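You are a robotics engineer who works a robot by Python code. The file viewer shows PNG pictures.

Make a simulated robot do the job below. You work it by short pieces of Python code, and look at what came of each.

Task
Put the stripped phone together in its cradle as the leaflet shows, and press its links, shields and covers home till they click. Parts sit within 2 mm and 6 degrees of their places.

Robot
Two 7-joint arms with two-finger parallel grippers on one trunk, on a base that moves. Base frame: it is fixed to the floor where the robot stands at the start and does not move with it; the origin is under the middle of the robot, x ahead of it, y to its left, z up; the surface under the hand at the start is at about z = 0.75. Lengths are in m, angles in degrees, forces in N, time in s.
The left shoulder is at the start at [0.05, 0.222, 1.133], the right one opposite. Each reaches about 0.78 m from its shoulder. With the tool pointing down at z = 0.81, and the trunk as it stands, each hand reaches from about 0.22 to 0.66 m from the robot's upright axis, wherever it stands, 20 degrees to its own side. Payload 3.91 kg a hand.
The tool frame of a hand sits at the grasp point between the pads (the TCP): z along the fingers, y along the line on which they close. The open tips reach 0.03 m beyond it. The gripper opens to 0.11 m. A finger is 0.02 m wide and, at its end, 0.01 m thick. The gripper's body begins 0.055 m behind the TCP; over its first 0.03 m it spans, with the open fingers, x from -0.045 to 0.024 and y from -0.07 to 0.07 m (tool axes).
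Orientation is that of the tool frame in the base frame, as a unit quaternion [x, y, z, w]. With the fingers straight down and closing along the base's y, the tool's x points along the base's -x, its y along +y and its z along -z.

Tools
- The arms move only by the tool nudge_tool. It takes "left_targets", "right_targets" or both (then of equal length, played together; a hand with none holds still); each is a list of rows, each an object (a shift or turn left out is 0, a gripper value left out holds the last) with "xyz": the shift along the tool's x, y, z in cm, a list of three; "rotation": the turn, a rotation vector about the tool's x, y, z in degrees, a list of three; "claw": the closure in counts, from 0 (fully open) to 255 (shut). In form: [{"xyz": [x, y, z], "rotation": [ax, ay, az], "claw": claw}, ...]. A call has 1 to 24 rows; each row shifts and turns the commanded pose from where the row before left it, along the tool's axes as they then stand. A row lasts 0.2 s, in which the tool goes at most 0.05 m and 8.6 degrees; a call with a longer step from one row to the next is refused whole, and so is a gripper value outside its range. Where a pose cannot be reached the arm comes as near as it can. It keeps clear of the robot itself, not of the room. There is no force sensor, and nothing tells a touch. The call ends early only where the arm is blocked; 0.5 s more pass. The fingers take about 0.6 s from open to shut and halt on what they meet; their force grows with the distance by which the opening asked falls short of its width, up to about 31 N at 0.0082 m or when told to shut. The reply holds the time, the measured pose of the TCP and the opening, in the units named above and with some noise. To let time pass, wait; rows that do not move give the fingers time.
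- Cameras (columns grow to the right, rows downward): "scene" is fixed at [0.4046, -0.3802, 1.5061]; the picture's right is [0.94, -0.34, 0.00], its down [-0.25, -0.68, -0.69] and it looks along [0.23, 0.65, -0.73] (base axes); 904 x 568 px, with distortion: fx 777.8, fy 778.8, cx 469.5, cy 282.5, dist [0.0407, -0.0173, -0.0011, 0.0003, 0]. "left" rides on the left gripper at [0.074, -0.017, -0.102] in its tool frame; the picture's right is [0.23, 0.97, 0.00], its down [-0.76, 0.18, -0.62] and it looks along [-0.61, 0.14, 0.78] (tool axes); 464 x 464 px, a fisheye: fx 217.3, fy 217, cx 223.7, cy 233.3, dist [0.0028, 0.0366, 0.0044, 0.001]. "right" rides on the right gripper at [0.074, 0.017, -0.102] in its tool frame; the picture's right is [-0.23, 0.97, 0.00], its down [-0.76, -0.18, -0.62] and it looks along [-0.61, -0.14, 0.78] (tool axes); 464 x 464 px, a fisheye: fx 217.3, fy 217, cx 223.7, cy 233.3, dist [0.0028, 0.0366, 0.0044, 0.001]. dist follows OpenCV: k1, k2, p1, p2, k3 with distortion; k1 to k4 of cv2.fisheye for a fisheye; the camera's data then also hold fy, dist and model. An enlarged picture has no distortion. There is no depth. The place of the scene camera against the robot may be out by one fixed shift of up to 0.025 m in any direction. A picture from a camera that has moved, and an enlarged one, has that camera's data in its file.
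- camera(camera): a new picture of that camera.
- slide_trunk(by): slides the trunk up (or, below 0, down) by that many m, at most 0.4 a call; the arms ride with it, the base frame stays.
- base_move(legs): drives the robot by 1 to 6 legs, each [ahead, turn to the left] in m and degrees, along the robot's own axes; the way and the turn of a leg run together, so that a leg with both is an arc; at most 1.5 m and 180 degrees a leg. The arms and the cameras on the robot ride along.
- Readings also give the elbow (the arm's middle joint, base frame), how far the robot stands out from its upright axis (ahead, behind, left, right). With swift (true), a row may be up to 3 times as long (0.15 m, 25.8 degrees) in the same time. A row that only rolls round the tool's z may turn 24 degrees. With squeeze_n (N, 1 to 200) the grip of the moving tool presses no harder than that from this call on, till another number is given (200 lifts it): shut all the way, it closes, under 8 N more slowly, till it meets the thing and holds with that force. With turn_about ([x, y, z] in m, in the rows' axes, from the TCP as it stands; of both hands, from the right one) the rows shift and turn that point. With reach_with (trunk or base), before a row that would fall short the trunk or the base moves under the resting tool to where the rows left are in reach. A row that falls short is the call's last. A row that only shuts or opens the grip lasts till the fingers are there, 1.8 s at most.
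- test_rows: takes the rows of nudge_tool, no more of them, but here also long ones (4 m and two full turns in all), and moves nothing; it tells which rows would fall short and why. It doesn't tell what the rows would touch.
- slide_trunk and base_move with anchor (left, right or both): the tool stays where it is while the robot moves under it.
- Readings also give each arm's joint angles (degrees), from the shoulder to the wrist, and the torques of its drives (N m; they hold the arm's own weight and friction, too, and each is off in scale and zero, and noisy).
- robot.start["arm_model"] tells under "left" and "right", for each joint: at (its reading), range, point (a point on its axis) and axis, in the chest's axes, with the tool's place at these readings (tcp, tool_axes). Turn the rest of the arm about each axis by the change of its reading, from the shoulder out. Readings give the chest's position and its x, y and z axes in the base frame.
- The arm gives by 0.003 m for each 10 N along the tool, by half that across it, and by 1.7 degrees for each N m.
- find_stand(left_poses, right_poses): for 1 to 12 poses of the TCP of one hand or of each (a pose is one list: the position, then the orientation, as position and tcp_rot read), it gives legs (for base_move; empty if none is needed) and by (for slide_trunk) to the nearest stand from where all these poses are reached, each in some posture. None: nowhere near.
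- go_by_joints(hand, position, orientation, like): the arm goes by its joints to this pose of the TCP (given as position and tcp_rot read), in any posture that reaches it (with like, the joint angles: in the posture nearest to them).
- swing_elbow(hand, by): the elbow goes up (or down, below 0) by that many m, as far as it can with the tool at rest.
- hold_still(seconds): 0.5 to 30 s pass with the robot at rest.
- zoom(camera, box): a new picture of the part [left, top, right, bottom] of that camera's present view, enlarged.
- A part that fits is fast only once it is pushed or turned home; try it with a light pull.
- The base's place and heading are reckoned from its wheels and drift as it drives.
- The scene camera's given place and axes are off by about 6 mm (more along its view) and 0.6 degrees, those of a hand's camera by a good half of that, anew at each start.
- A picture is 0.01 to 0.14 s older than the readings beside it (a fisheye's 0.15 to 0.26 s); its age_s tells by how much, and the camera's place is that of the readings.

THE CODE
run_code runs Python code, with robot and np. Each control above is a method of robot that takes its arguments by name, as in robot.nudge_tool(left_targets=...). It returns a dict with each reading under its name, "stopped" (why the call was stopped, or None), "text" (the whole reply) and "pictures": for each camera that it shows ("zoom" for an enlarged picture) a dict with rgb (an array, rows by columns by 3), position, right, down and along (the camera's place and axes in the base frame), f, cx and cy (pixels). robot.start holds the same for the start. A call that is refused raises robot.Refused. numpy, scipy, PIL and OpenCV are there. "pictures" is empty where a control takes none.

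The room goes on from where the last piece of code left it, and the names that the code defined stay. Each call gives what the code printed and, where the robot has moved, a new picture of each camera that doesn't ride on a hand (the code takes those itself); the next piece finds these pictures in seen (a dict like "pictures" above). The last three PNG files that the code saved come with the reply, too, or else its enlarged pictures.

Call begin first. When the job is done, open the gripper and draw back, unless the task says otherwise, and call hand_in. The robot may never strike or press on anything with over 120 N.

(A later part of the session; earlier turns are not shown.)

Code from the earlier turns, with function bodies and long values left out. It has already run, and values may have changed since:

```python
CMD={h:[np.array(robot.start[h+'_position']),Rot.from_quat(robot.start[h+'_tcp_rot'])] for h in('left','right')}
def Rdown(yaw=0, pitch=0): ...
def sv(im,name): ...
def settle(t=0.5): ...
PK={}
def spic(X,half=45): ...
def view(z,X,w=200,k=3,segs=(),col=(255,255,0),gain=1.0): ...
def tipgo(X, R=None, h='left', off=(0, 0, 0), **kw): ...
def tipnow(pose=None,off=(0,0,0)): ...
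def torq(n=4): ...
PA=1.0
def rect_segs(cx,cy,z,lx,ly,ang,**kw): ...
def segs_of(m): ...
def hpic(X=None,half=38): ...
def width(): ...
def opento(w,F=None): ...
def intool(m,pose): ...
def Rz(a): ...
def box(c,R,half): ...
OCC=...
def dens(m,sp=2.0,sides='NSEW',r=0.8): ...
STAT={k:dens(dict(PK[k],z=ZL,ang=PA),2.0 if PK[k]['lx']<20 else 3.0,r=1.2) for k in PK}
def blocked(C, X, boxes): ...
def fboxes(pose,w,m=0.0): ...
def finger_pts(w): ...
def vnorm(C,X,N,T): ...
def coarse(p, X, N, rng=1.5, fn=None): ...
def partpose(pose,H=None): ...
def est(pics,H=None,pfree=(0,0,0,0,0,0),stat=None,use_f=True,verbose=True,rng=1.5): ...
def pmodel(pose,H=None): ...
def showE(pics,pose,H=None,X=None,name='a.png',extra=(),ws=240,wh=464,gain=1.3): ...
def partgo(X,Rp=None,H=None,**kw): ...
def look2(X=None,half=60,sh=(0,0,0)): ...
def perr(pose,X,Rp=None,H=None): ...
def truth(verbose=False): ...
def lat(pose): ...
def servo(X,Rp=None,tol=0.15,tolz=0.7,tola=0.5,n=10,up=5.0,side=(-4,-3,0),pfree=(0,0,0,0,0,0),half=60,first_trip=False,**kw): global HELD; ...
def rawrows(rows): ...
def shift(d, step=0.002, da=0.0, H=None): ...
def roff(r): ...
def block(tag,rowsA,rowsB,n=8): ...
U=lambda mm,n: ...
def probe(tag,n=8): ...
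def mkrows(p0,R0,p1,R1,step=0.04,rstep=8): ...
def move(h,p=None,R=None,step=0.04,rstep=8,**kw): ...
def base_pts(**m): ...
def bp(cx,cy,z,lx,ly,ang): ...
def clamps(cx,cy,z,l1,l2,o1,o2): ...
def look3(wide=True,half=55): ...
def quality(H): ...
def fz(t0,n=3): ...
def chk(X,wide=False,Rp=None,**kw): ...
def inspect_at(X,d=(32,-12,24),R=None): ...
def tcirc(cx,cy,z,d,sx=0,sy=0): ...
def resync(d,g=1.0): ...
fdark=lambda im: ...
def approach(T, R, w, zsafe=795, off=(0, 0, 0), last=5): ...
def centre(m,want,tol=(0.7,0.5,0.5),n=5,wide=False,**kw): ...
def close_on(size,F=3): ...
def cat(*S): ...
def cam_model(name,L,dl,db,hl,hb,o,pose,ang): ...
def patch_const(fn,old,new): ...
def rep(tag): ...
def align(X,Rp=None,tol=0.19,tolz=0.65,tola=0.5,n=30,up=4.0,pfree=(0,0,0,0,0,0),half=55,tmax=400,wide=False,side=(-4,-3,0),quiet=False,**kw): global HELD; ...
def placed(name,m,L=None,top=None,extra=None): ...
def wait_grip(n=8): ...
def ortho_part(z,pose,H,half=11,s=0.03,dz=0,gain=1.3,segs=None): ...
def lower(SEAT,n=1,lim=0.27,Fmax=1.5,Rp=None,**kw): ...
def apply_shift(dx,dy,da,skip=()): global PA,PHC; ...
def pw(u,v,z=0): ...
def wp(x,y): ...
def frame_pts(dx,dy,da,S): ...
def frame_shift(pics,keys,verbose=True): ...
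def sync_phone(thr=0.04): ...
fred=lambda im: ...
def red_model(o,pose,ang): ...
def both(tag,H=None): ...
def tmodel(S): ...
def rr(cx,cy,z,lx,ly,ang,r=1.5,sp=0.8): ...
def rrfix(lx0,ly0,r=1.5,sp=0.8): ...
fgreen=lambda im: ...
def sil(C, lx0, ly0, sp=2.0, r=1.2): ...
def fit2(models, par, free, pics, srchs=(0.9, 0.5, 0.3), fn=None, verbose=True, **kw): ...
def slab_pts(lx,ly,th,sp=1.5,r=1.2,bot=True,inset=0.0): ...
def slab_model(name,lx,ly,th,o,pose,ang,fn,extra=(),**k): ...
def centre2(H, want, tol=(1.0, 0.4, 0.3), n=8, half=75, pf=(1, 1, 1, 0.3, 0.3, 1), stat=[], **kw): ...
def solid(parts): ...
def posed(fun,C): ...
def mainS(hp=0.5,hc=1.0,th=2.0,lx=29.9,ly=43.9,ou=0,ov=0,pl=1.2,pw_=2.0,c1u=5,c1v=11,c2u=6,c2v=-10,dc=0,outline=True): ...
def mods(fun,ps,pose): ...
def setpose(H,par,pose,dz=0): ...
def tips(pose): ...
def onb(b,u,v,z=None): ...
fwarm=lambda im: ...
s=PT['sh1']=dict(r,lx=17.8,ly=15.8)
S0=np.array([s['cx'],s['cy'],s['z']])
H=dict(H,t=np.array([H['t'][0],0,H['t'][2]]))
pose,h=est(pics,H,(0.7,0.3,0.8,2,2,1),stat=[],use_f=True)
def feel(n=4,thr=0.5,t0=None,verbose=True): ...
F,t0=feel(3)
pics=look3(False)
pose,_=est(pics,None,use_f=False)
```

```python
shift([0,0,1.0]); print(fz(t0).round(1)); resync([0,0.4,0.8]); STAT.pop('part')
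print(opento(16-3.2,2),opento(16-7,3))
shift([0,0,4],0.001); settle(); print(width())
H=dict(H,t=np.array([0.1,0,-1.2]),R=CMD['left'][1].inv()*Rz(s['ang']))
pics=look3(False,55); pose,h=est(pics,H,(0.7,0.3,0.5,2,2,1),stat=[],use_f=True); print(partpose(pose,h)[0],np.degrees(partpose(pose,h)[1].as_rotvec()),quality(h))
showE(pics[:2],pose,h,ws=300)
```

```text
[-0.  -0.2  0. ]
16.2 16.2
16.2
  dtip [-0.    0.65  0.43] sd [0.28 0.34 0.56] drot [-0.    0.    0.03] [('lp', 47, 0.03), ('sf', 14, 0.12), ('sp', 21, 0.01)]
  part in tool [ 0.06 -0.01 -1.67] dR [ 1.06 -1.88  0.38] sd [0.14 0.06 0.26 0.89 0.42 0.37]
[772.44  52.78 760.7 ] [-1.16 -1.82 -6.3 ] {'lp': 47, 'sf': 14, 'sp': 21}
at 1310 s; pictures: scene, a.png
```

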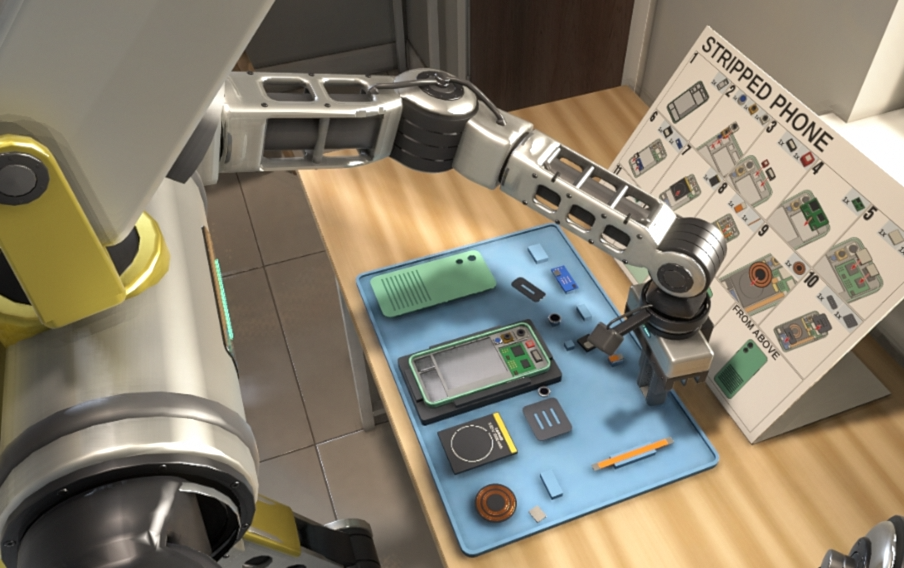

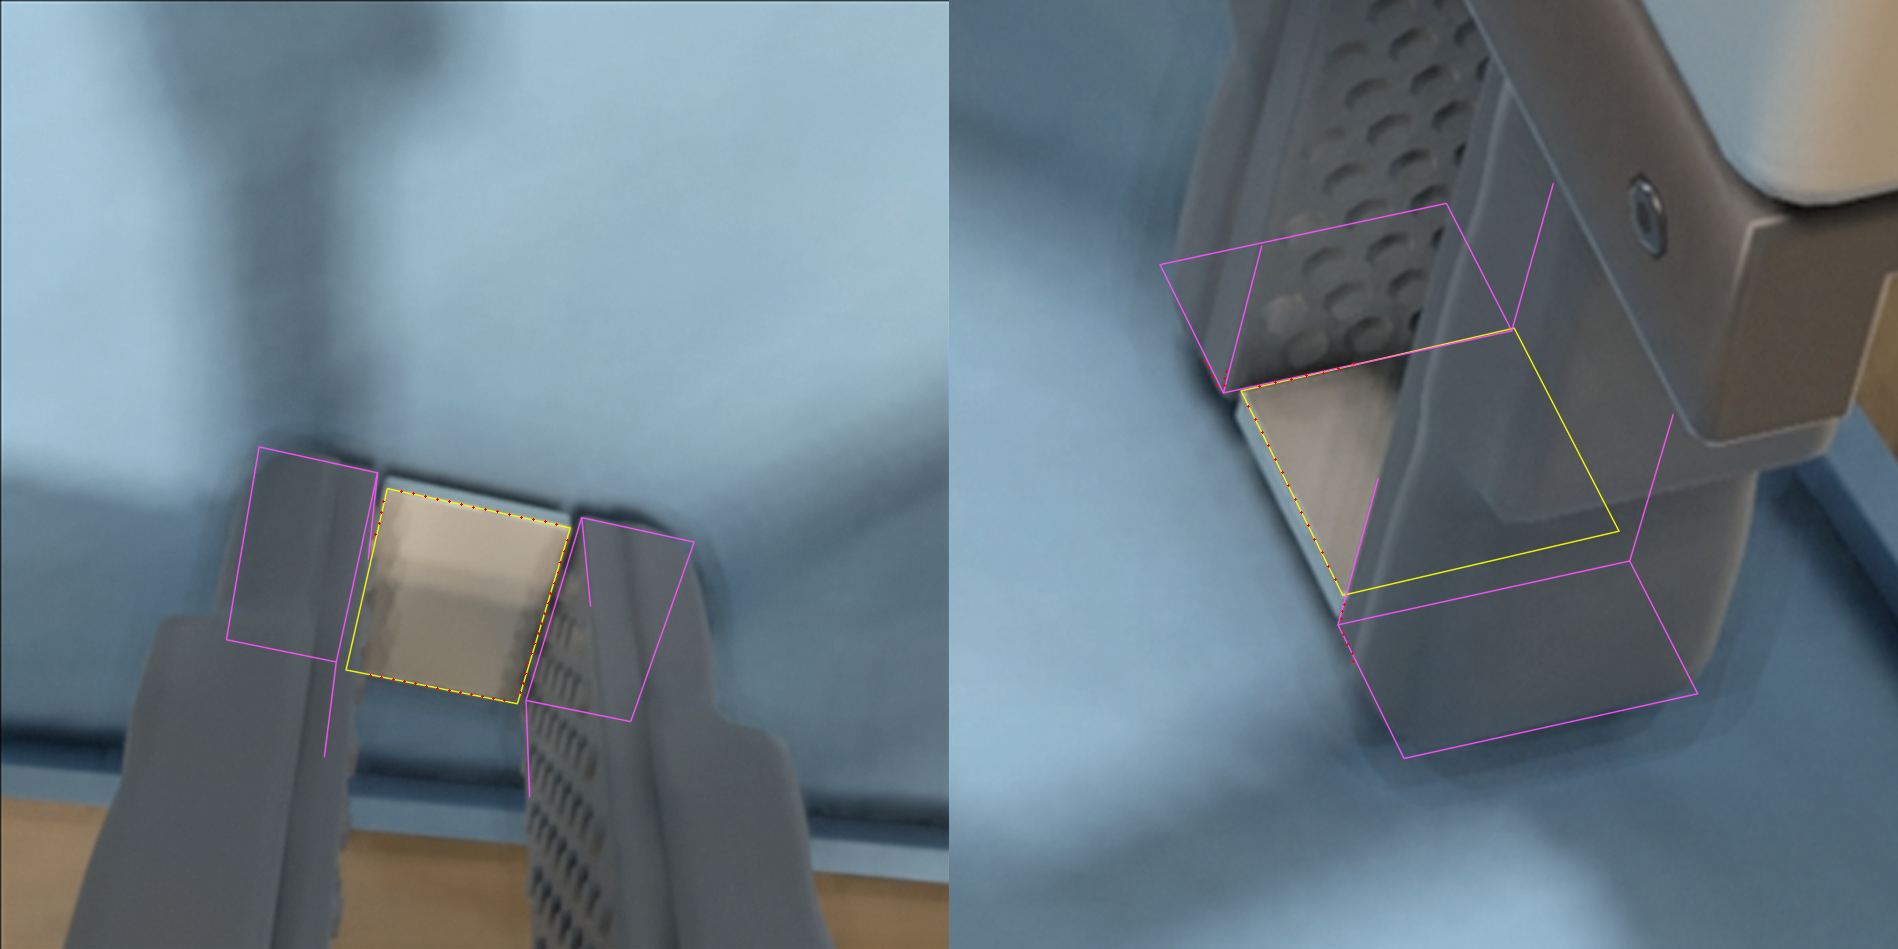

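```python
HELD=dict(h,R=Rdown(0).inv(),t=np.array([0.1,0,-1.5]))
tipgo(np.r_[tipnow()[:2],800],step=0.01)
sync_phone()
m=PK['c1']; SEAT=np.array([m['cx'],m['cy'],772.6]); RP=Rz(m['ang']-90)
partgo(SEAT+[0,0,28],RP,step=0.02); partgo(SEAT+[0,0,6],RP,step=0.004); settle(); print(width())
pics=look3(True,55); pose,h=est(pics,HELD,(0.6,0.3,0.7,2,2,1),use_f=True); print(perr(pose,SEAT,RP,h),tipnow(pose),quality(h))
showE(pics[:2],pose,h,extra=[PK['c1']],ws=300)
```

```text
{'dx': 0.01, 'dy': -0.04, 'da': 0.02} n 248 med 0.005
16.2
  dtip [ 0.62 -0.16 -0.51] sd [0.02 0.02 0.06] drot [-0.21  0.1   0.11] [('ls', 147, 0.08), ('lp', 26, 0.02), ('sf', 15, 0.08), ('sp', 18, 0.03), ('ls', 288, 0.08), ('lp', 12, 0.17)]
  part in tool [ 1.18  0.34 -1.01] dR [-0.22  0.21 -0.38] sd [0.07 0.05 0.11 1.03 0.82 0.38]
(array([0.99, 0.94, 5.03]), array([ 0.02, -0.12,  0.45])) [647.96 153.3  776.62] {'ls': 288, 'lp': 26, 'sf': 15, 'sp': 18}
at 1316 s; pictures: scene, a.png
```

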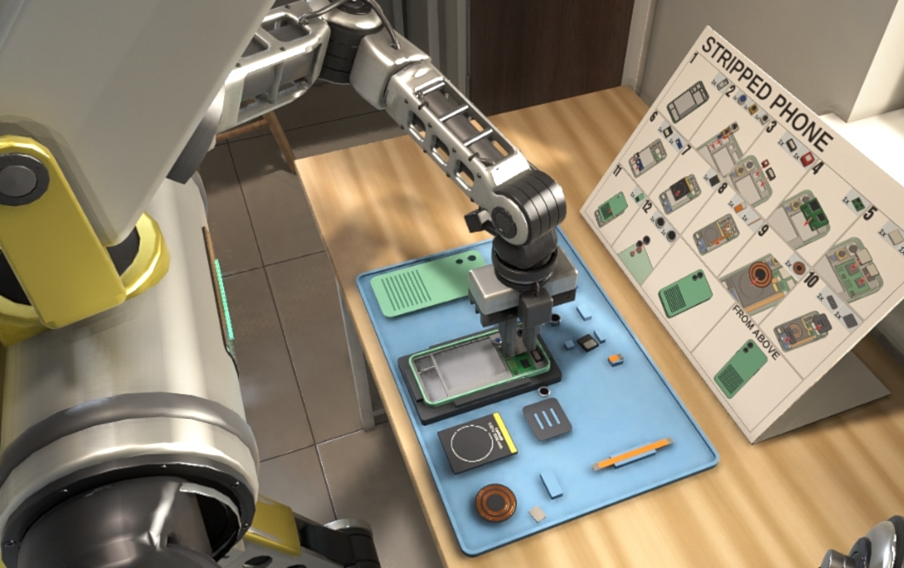

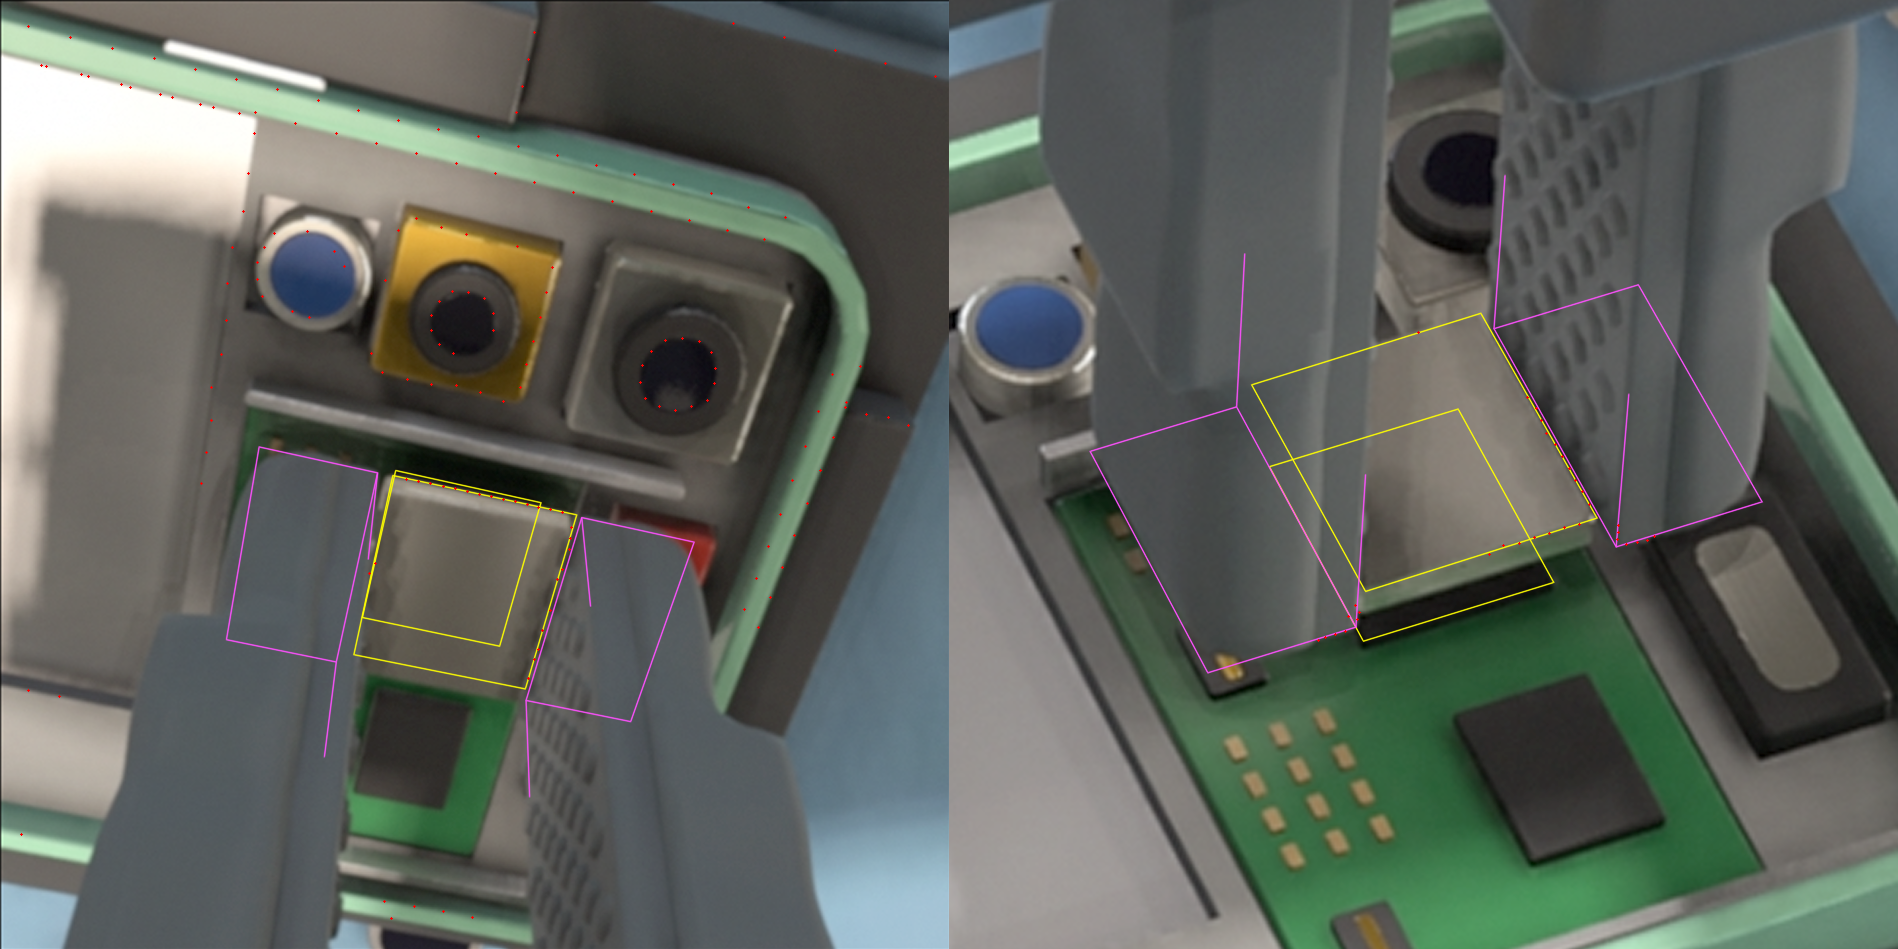

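```python
def capS(lx,ly,th):
    P,N,T,Fv=solid([(0,0,-th,0,lx,ly,-1,(14,14),1.0)]); return (P,N,T),Fv
pts,Fv=capS(17.85,15.85,1.85)
HELD=dict(HELD,pts=pts,face=Fv,fn=None,segs=rect_segs(0,0,0,17.85,15.85,0)+rect_segs(0,0,-1.85,17.85,15.85,0)); HELD.pop('self',None)
pose,h=est(pics,HELD,(0.5,0.15,0.6,1.5,1.5,0.7),use_f=True,rng=0.9); print(perr(pose,SEAT,RP,h),tipnow(pose),quality(h))
showE(pics[:2],pose,h,ws=200,wh=260)
```

```text
dtip [ 0.64 -0.17 -0.53] sd [0.02 0.02 0.05] drot [-0.21  0.13  0.11] [('ls', 148, 0.08), ('lp', 42, 0.03), ('sf', 16, 0.06), ('sp', 25, 0.02), ('ls', 287, 0.08), ('lp', 37, 0.09)]
  part in tool [ 0.22 -0.06 -1.42] dR [ 0.19 -4.36 -0.17] sd [0.04 0.04 0.07 0.5  0.42 0.25]
(array([ 0.62, -0.02,  5.42]), array([-4.55,  0.25,  0.24])) [647.98 153.29 776.6 ] {'ls': 287, 'lp': 42, 'sf': 16, 'sp': 25}
at 1316 s; pictures: a.png
```

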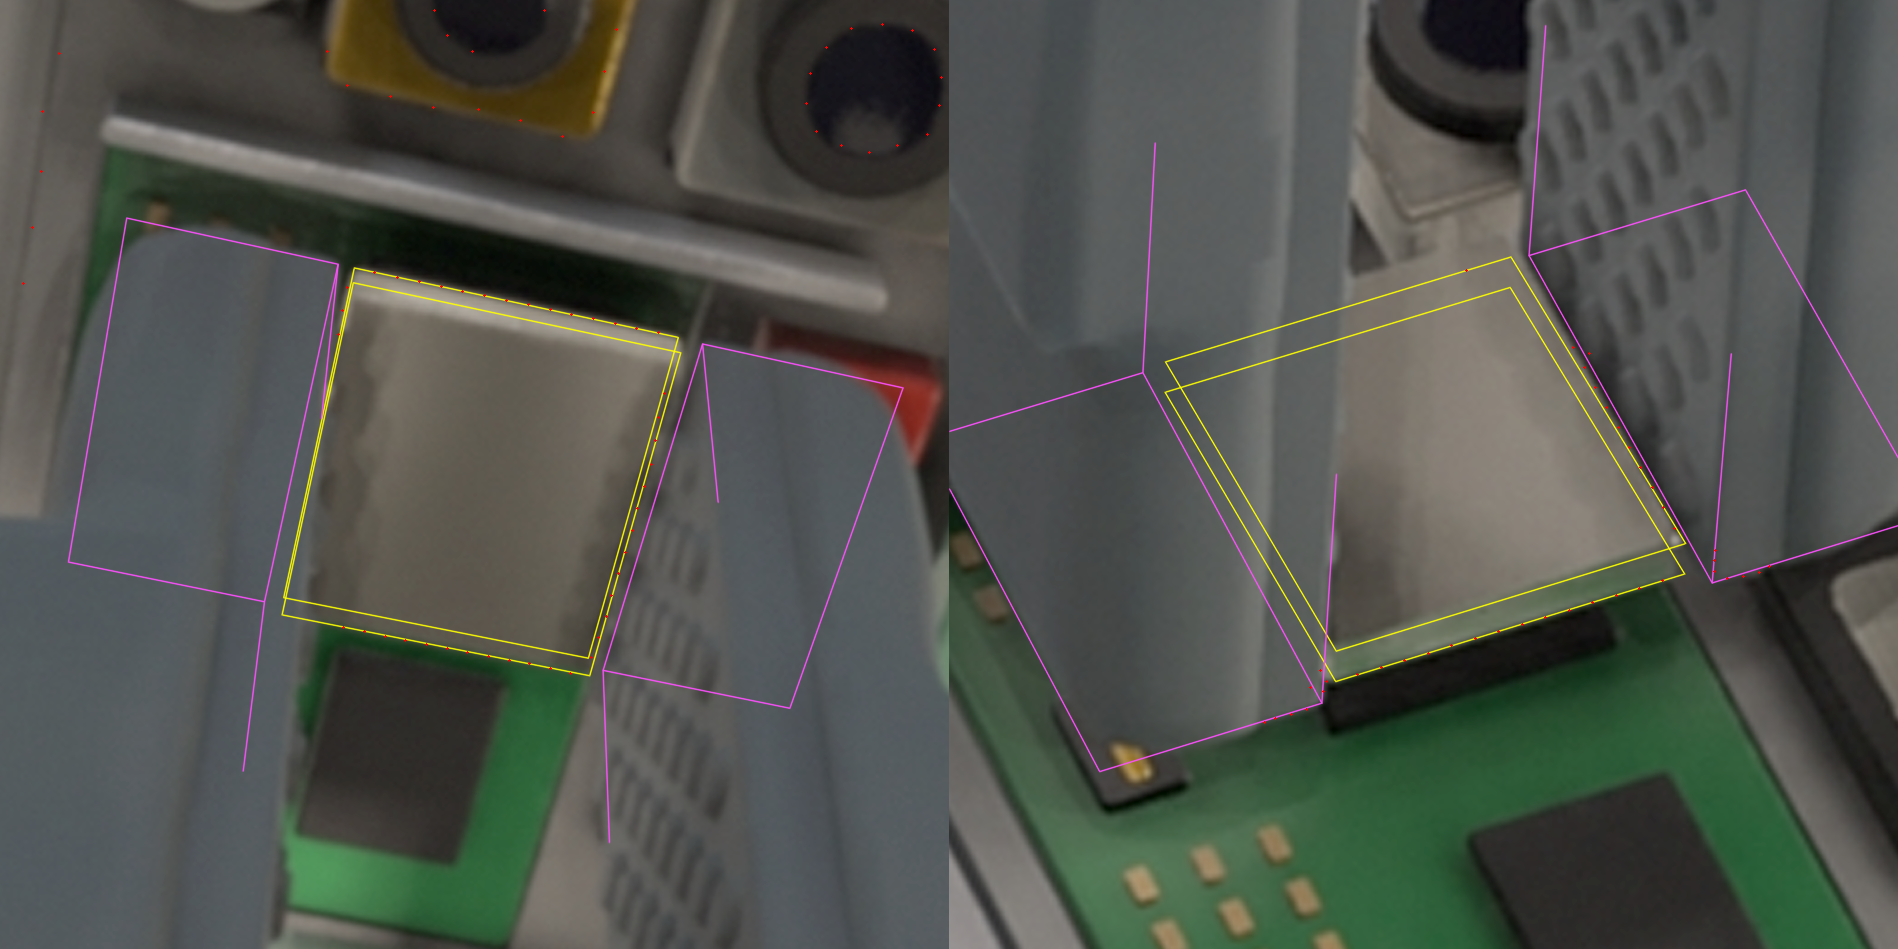

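```python
pts,Fv=capS(17.85,15.85,2.25)
HELD=dict(HELD,pts=pts,face=Fv,t=np.array([0.2,0,-1.8]),segs=rect_segs(0,0,0,17.85,15.85,0)+rect_segs(0,0,-2.25,17.85,15.85,0),boxes=[([0,0,-1.1],[9,8,1.1])])
pose,h=est(pics,HELD,(0.5,0.15,0.6,0.5,0.5,0.7),use_f=True,rng=0.7); print(perr(pose,SEAT,RP,h),tipnow(pose),quality(h))
showE(pics[:2],pose,h,ws=200,wh=260,name='b.png')
HELD=h; resync(tipnow(pose)-tipnow(),0.6)
pics,pose,ok=align(SEAT+[0,0,3.9],RP,tol=0.3,tola=0.7,n=12,up=2.5,rng=1.2)
print(tips(pose)); showE(pics[:2],pose,HELD,extra=[PK['c1']],ws=300)
```

```text
dtip [ 0.63 -0.17 -0.54] sd [0.02 0.02 0.05] drot [-0.19  0.13  0.11] [('ls', 151, 0.08), ('lp', 42, 0.08), ('sf', 15, 0.05), ('sp', 25, 0.02), ('ls', 286, 0.07), ('lp', 38, 0.12)]
  part in tool [ 0.39 -0.14 -2.03] dR [-0.02 -1.05  0.08] sd [0.04 0.03 0.07 0.38 0.38 0.25]
(array([0.54, 0.14, 6.01]), array([-1.23,  0.09, -0.02])) [647.98 153.29 776.58] {'ls': 286, 'lp': 42, 'sf': 15, 'sp': 25}
  dtip [ 0.32 -0.06 -0.11] sd [0.02 0.02 0.04] drot [-0.14  0.17  0.11] [('ls', 152, 0.08), ('lp', 41, 0.06), ('sp', 25, 0.05), ('ls', 282, 0.08), ('lp', 38, 0.12)]
0: 0.61 0.14 2.22 a-0.0 | 1: -0.21 0.20 -0.66 a-0.1 | 2: -0.18 0.24 0.41 a-0.1 OK dt [-0.06  0.09 -0.11] tilt [-1.11 -0.01] 23
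[774.87 774.86]
at 1321 s; pictures: scene, b.png, a.png
```

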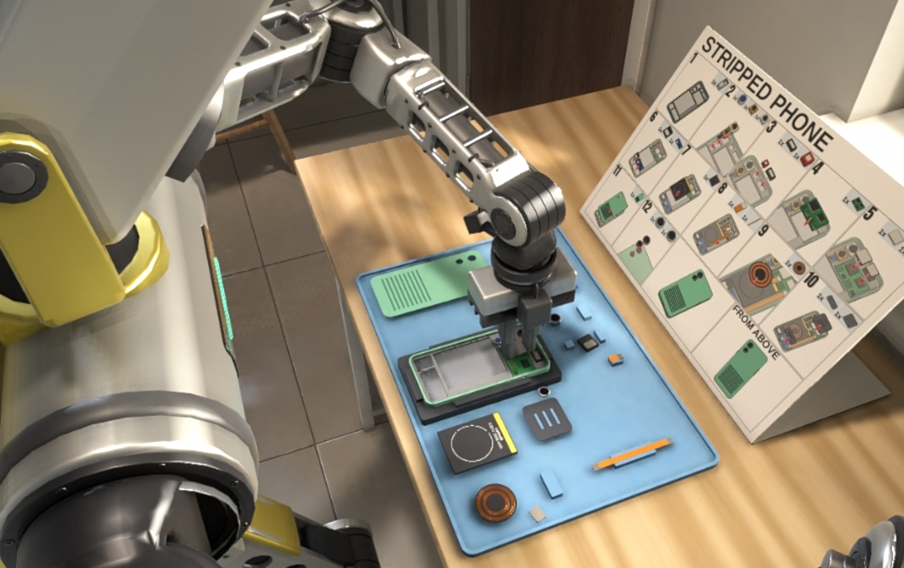

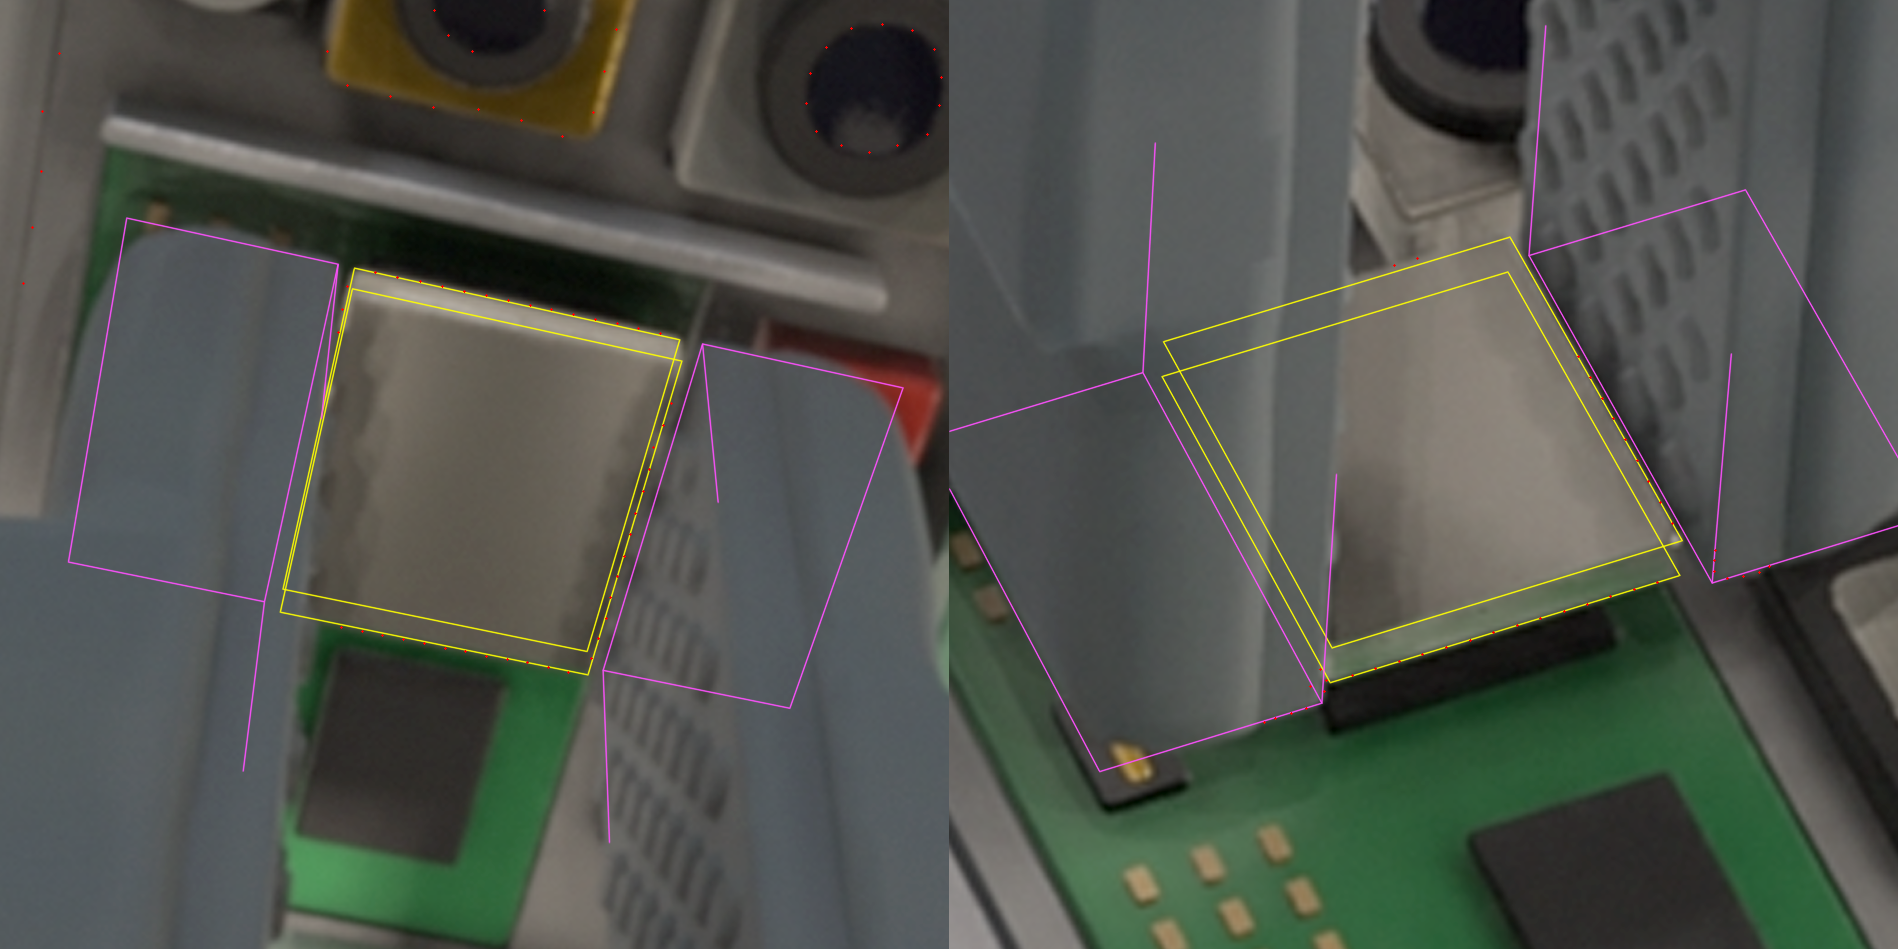

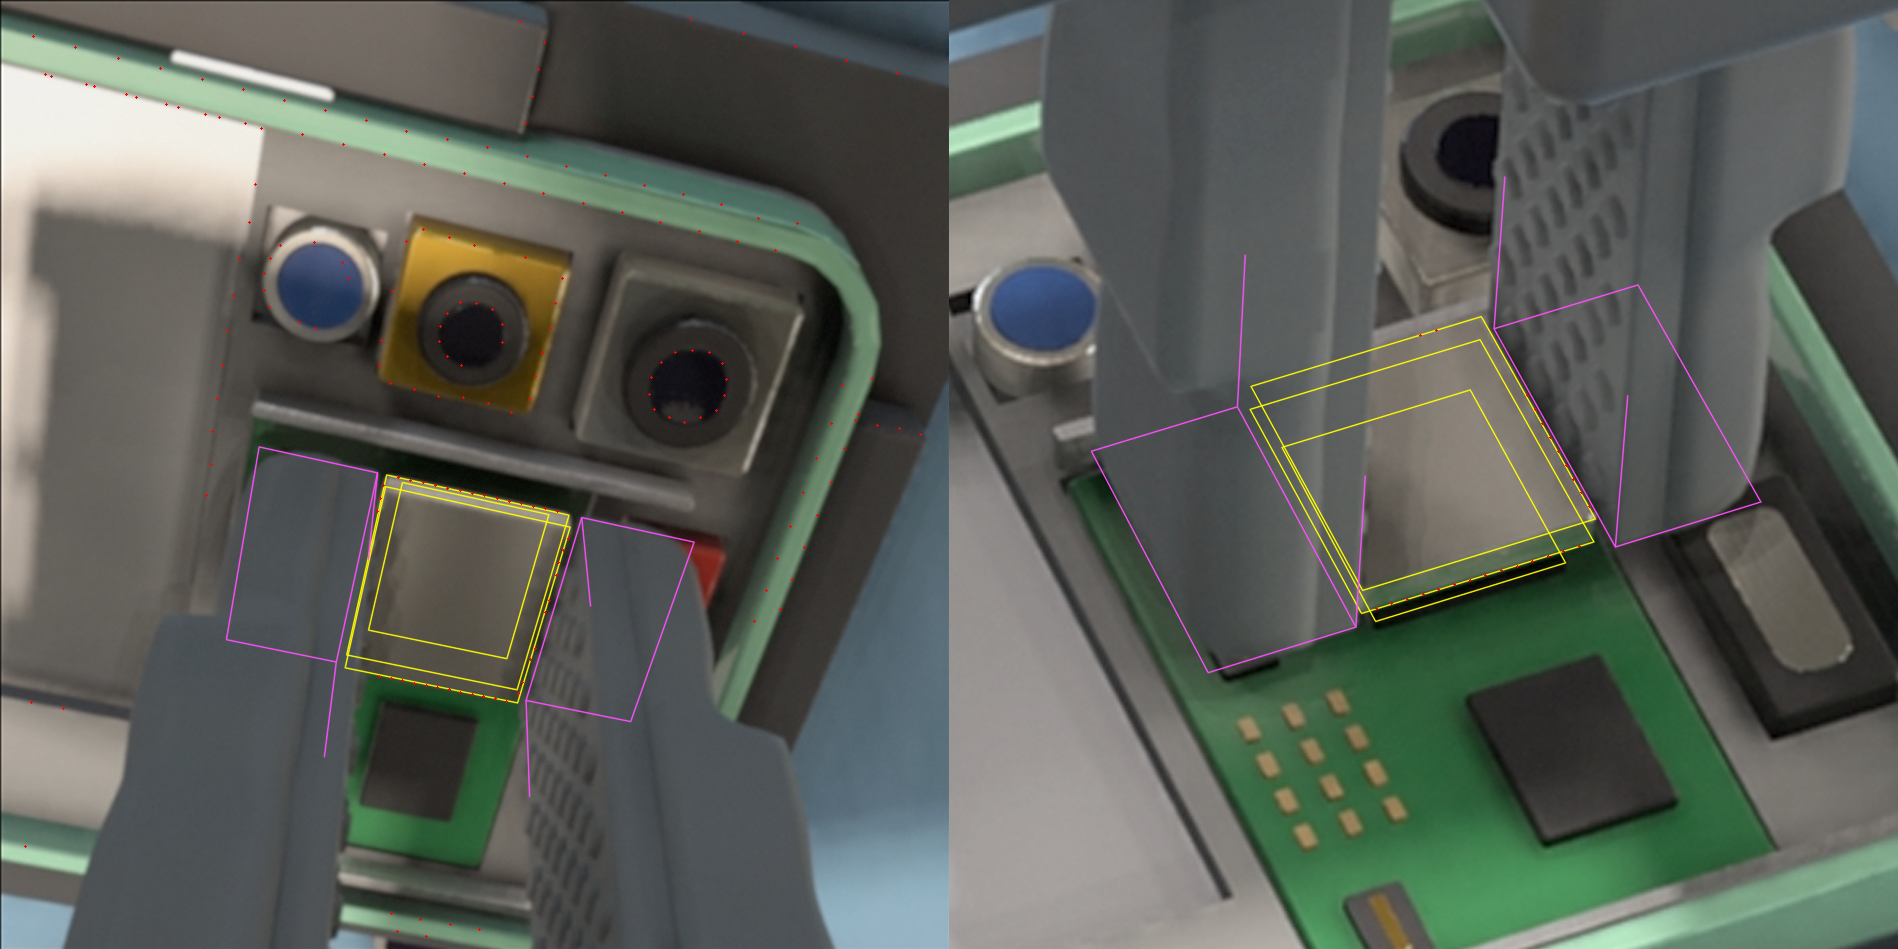

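```python
good,F,pics,pose=lower(SEAT,2,lim=0.4,Fmax=0.6,Rp=RP,rng=1.2); print(good,tips(pose))
if F[2]>0.9: shift([0,0,1.0])
if good:
    print(opento(19.6,3)); shift([0,0,2.0]); tipgo(np.r_[tipnow()[:2],795],step=0.005); opento(0,10)
    zh,zs,zw=inspect_at(SEAT,d=(36,-14,26))
    def capfun(lx=15.85,ly=17.85,th=2.25): return solid([(0,0,-th,0,lx,ly,-1,(14,14),1.0)])
    r=fit2(mods(capfun,[zh,zs],zw['pose']),dict(cx=SEAT[0],cy=SEAT[1],z=773.0,ang=PA,sx=0,sy=0,lx=15.85,ly=17.85,th=2.25),['cx','cy','z','ang','sx','sy'],[zh,zs],srchs=(0.7,0.4,0.3))
    m=dict(r,lx=15.85,ly=17.85)
    sv(np.hstack([view(zh,SEAT/1000,400,2.3,segs_of(m),gain=1.3),view(zs,SEAT/1000,240,3.833,segs_of(m),gain=1.3)[:919]]),'a.png')
```

```text
err [-0.25  0.21  3.36] [-1.12 -0.03 -0.08]
F [ 0.  -0.1 -0.2]
err [-0.19  0.2   2.52] [-1.12 -0.03 -0.1 ]
F [0.3 0.2 0.5]
True [773.08 773.08]
19.099999999999998
  dtip [-1.46 -1.47  0.16] sd [0.02 0.03 0.09] drot [-0.01 -0.01 -0.07] [('ls', 186, 0.1), ('ls', 453, 0.07)]
{'cx': 647.15, 'cy': 153.57, 'z': 773.08, 'ang': 0.9, 'sx': 0.54, 'sy': 0.02} n [56, 56] med 0.032
at 1336 s; pictures: scene, a.png
```

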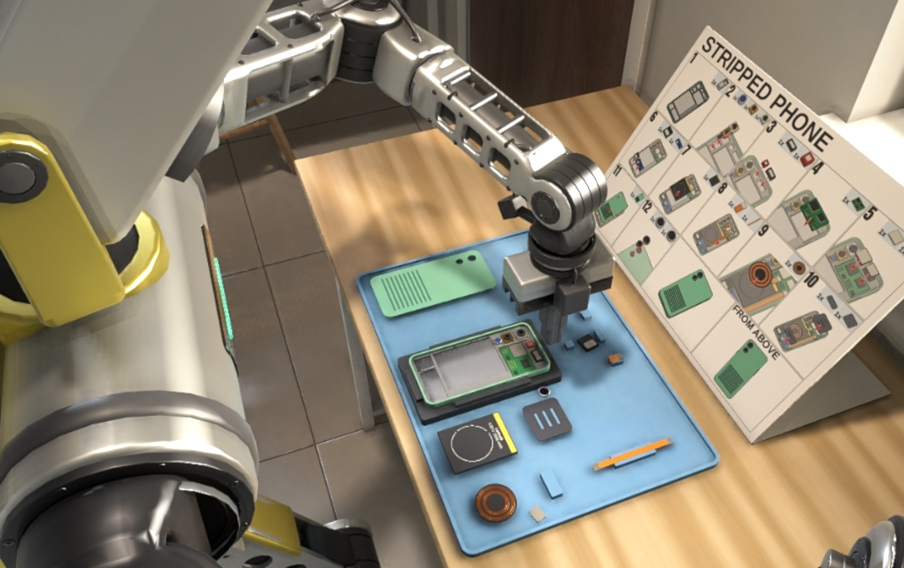

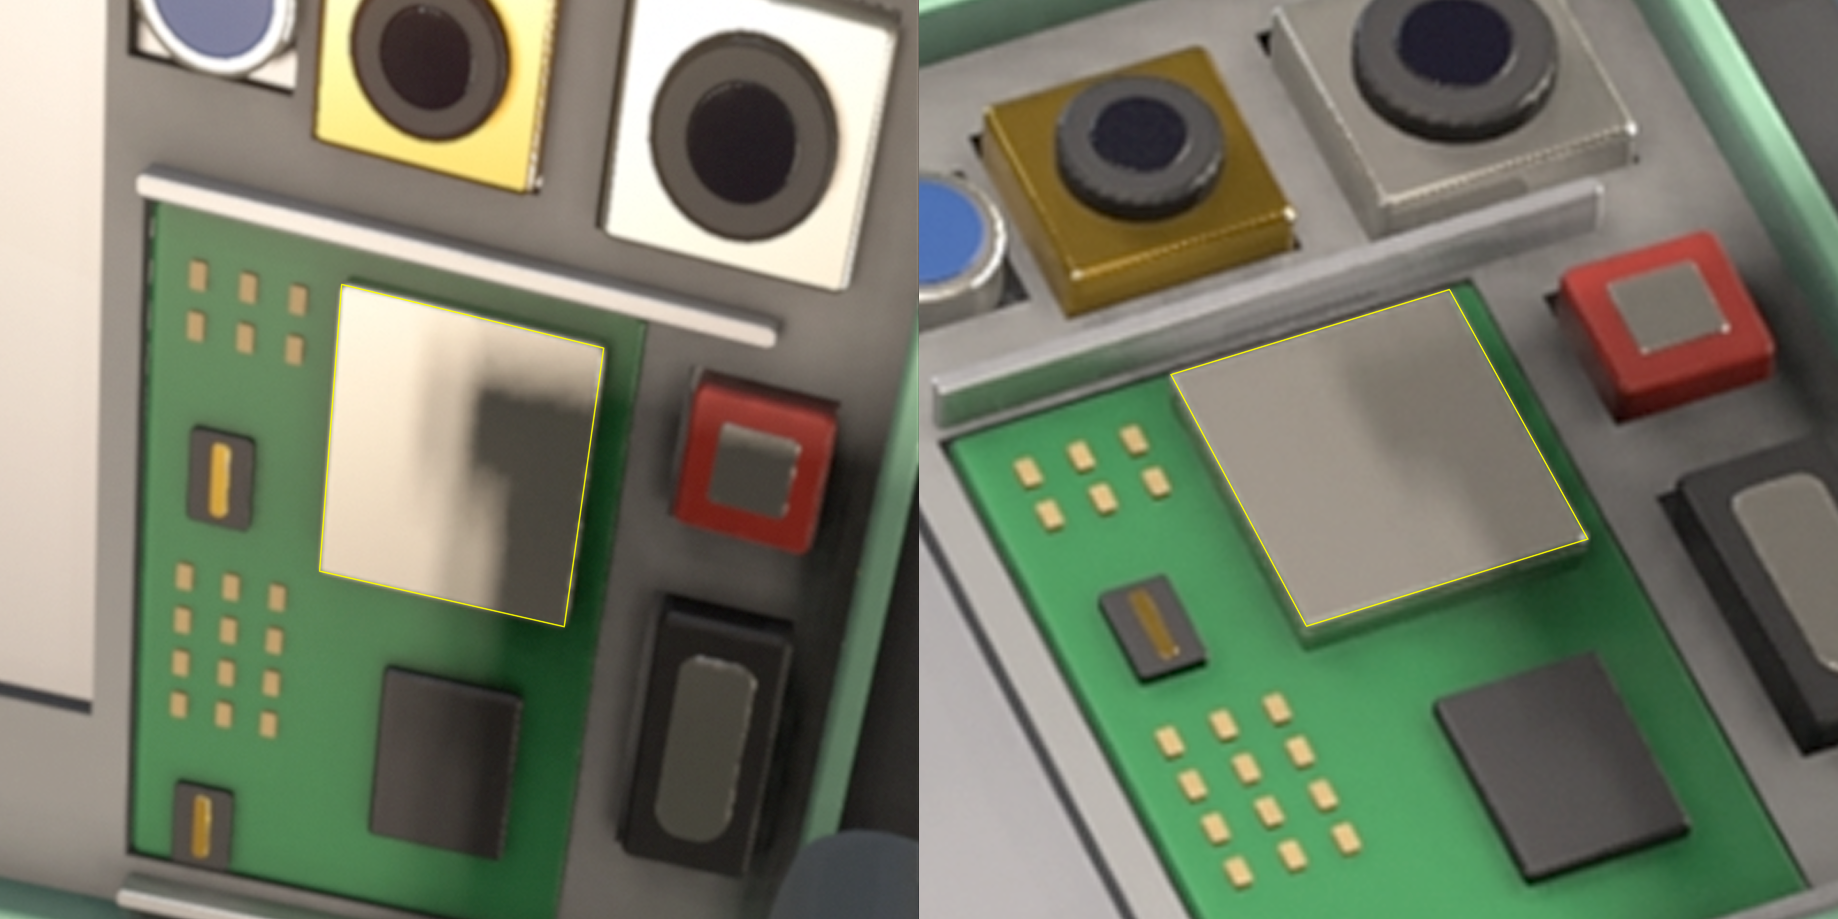

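```python
SH1=dict(m); sh1_before=(zh,zs)
def over(X,R=None,dz=2.0,tol=0.7,zsafe=790,n=4,**kw):
    X=np.array(X,float); R=R or Rdown(PA-90)
    if np.linalg.norm(tipnow()[:2]-X[:2])>3:
        if tipnow()[2]<zsafe: tipgo(np.r_[tipnow()[:2],zsafe],step=0.01)
        tipgo(np.r_[X[:2],max(zsafe,X[2]+dz+4)],R)
    tipgo(X+[0,0,dz+3],R,step=0.005); tipgo(X+[0,0,dz],R,step=0.002)
    for i in range(n):
        settle(); pics=look3(True); pose,_=est(pics,None,use_f=False,verbose=(i==0),rng=2.0,**kw); e=tipnow(pose)-X-[0,0,dz]; resync(tipnow(pose)-tipnow(),0.8); print('over err',e.round(2))
        if np.abs(e[:2]).max()<tol and abs(e[2])<0.9: break
        tipgo(X+[0,0,dz+2],R,step=0.003); tipgo(X+[0,0,dz],R,step=0.002)
    return pics,pose
def press(Fmax=12,nmax=14,look=True,step=1.0):
    t0,_=torq(4); z0=tipnow()[2]; log=[]
    for i in range(nmax):
        shift([0,0,-step]); F=fz(t0,2); zt=np.nan
        if look:
            p=[hpic(tipnow()/1000+CMD['left'][1].apply([0.015,0,0]),90)]; P0,R0=p[0]['cmd']; p[0]['cmd']=(P0+[0,0,max(F[2],0)*0.00042],R0)
            ps,_=est(p,None,use_f=False,verbose=False,rng=2.0); zt=tipnow(ps)
        log.append((tipnow()[2],F,zt)); print('cmd %.1f'%tipnow()[2],'F',F.round(1),'tip',np.round(zt,2))
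        if F[2]>=Fmax: break
    return log,t0,z0
X=np.array([SH1['cx'],SH1['cy']-0.7,773.1])
OCC['sh1']=box([SH1['cx'],SH1['cy'],772],Rz(PA),[8,9,1.05])
pics,pose=over(X,dz=1.8,tol=0.6)
log,t0,z0=press(Fmax=12)
z1=spic(X/1000,75); sv(z1['rgb'],'b.png')
```

```text
dtip [-0.22 -0.29  0.2 ] sd [0.02 0.03 0.06] drot [-0.2  -0.07 -0.02] [('ls', 188, 0.06), ('ls', 335, 0.07)]
over err [-0.19 -0.27  0.18]
cmd 774.0 F [ 0.1  0.1 -0.2] tip [646.96 152.65 774.13]
cmd 773.0 F [0.2 0.2 0.7] tip [646.98 152.61 773.39]
cmd 772.0 F [0.3 0.3 2.4] tip [647.19 152.5  773.4 ]
cmd 771.0 F [-0.3  0.6  4.6] tip [647.28 152.33 773.32]
cmd 770.0 F [0.6 0.3 6.4] tip [647.16 152.12 773.08]
cmd 769.0 F [-0.9  1.5  8.8] tip [647.34 152.07 773.13]
cmd 768.0 F [-0.1  1.5 10.9] tip [647.33 152.07 773.27]
cmd 767.0 F [-1.1  0.2 12.9] tip [647.34 151.95 772.76]
at 1352 s; pictures: scene, b.png
```

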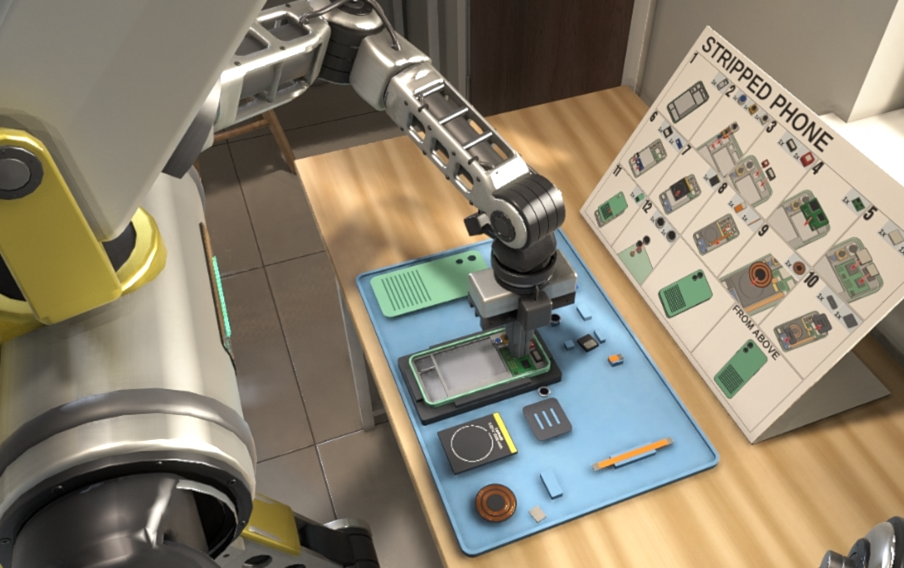

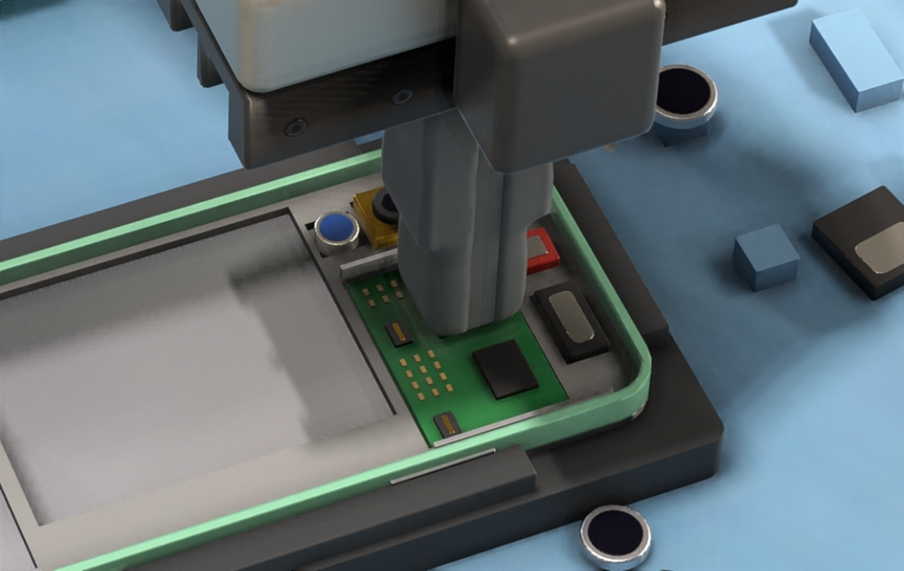

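```python
tipgo(np.r_[tipnow()[:2],777],step=0.002)
zh,zs,zw=inspect_at(SEAT,d=(36,-14,26))
r=fit2(mods(capfun,[zh,zs],zw['pose']),dict(cx=SEAT[0],cy=SEAT[1],z=773.0,ang=PA,sx=0,sy=0,lx=15.85,ly=17.85,th=2.25),['cx','cy','z','ang','sx','sy'],[zh,zs],srchs=(0.7,0.4,0.3))
m=SH1
a=view(sh1_before[1],SEAT/1000,240,3.833,segs_of(m),gain=1.3)[:919]; b=view(zs,SEAT/1000,240,3.833,segs_of(m),gain=1.3)[:919]
sv(np.hstack([a,b]),'a.png')
a=view(sh1_before[1],SEAT/1000,240,3.833).astype(int); b=view(zs,SEAT/1000,240,3.833).astype(int); sv(np.clip(128+3*(b-a),0,255).astype(np.uint8),'b.png')
sync_phone()
```

```text
dtip [-0.13 -0.03 -0.06] sd [0.02 0.04 0.1 ] drot [-0.06 -0.   -0.07] [('ls', 154, 0.1), ('ls', 410, 0.07)]
{'cx': 646.85, 'cy': 153.22, 'z': 773.08, 'ang': 1.04, 'sx': 0.57, 'sy': 0.38} n [56, 56] med 0.034
{'dx': 0.01, 'dy': -0.24, 'da': 0.04} n 234 med 0.005
at 1356 s; pictures: scene, a.png, b.png
```

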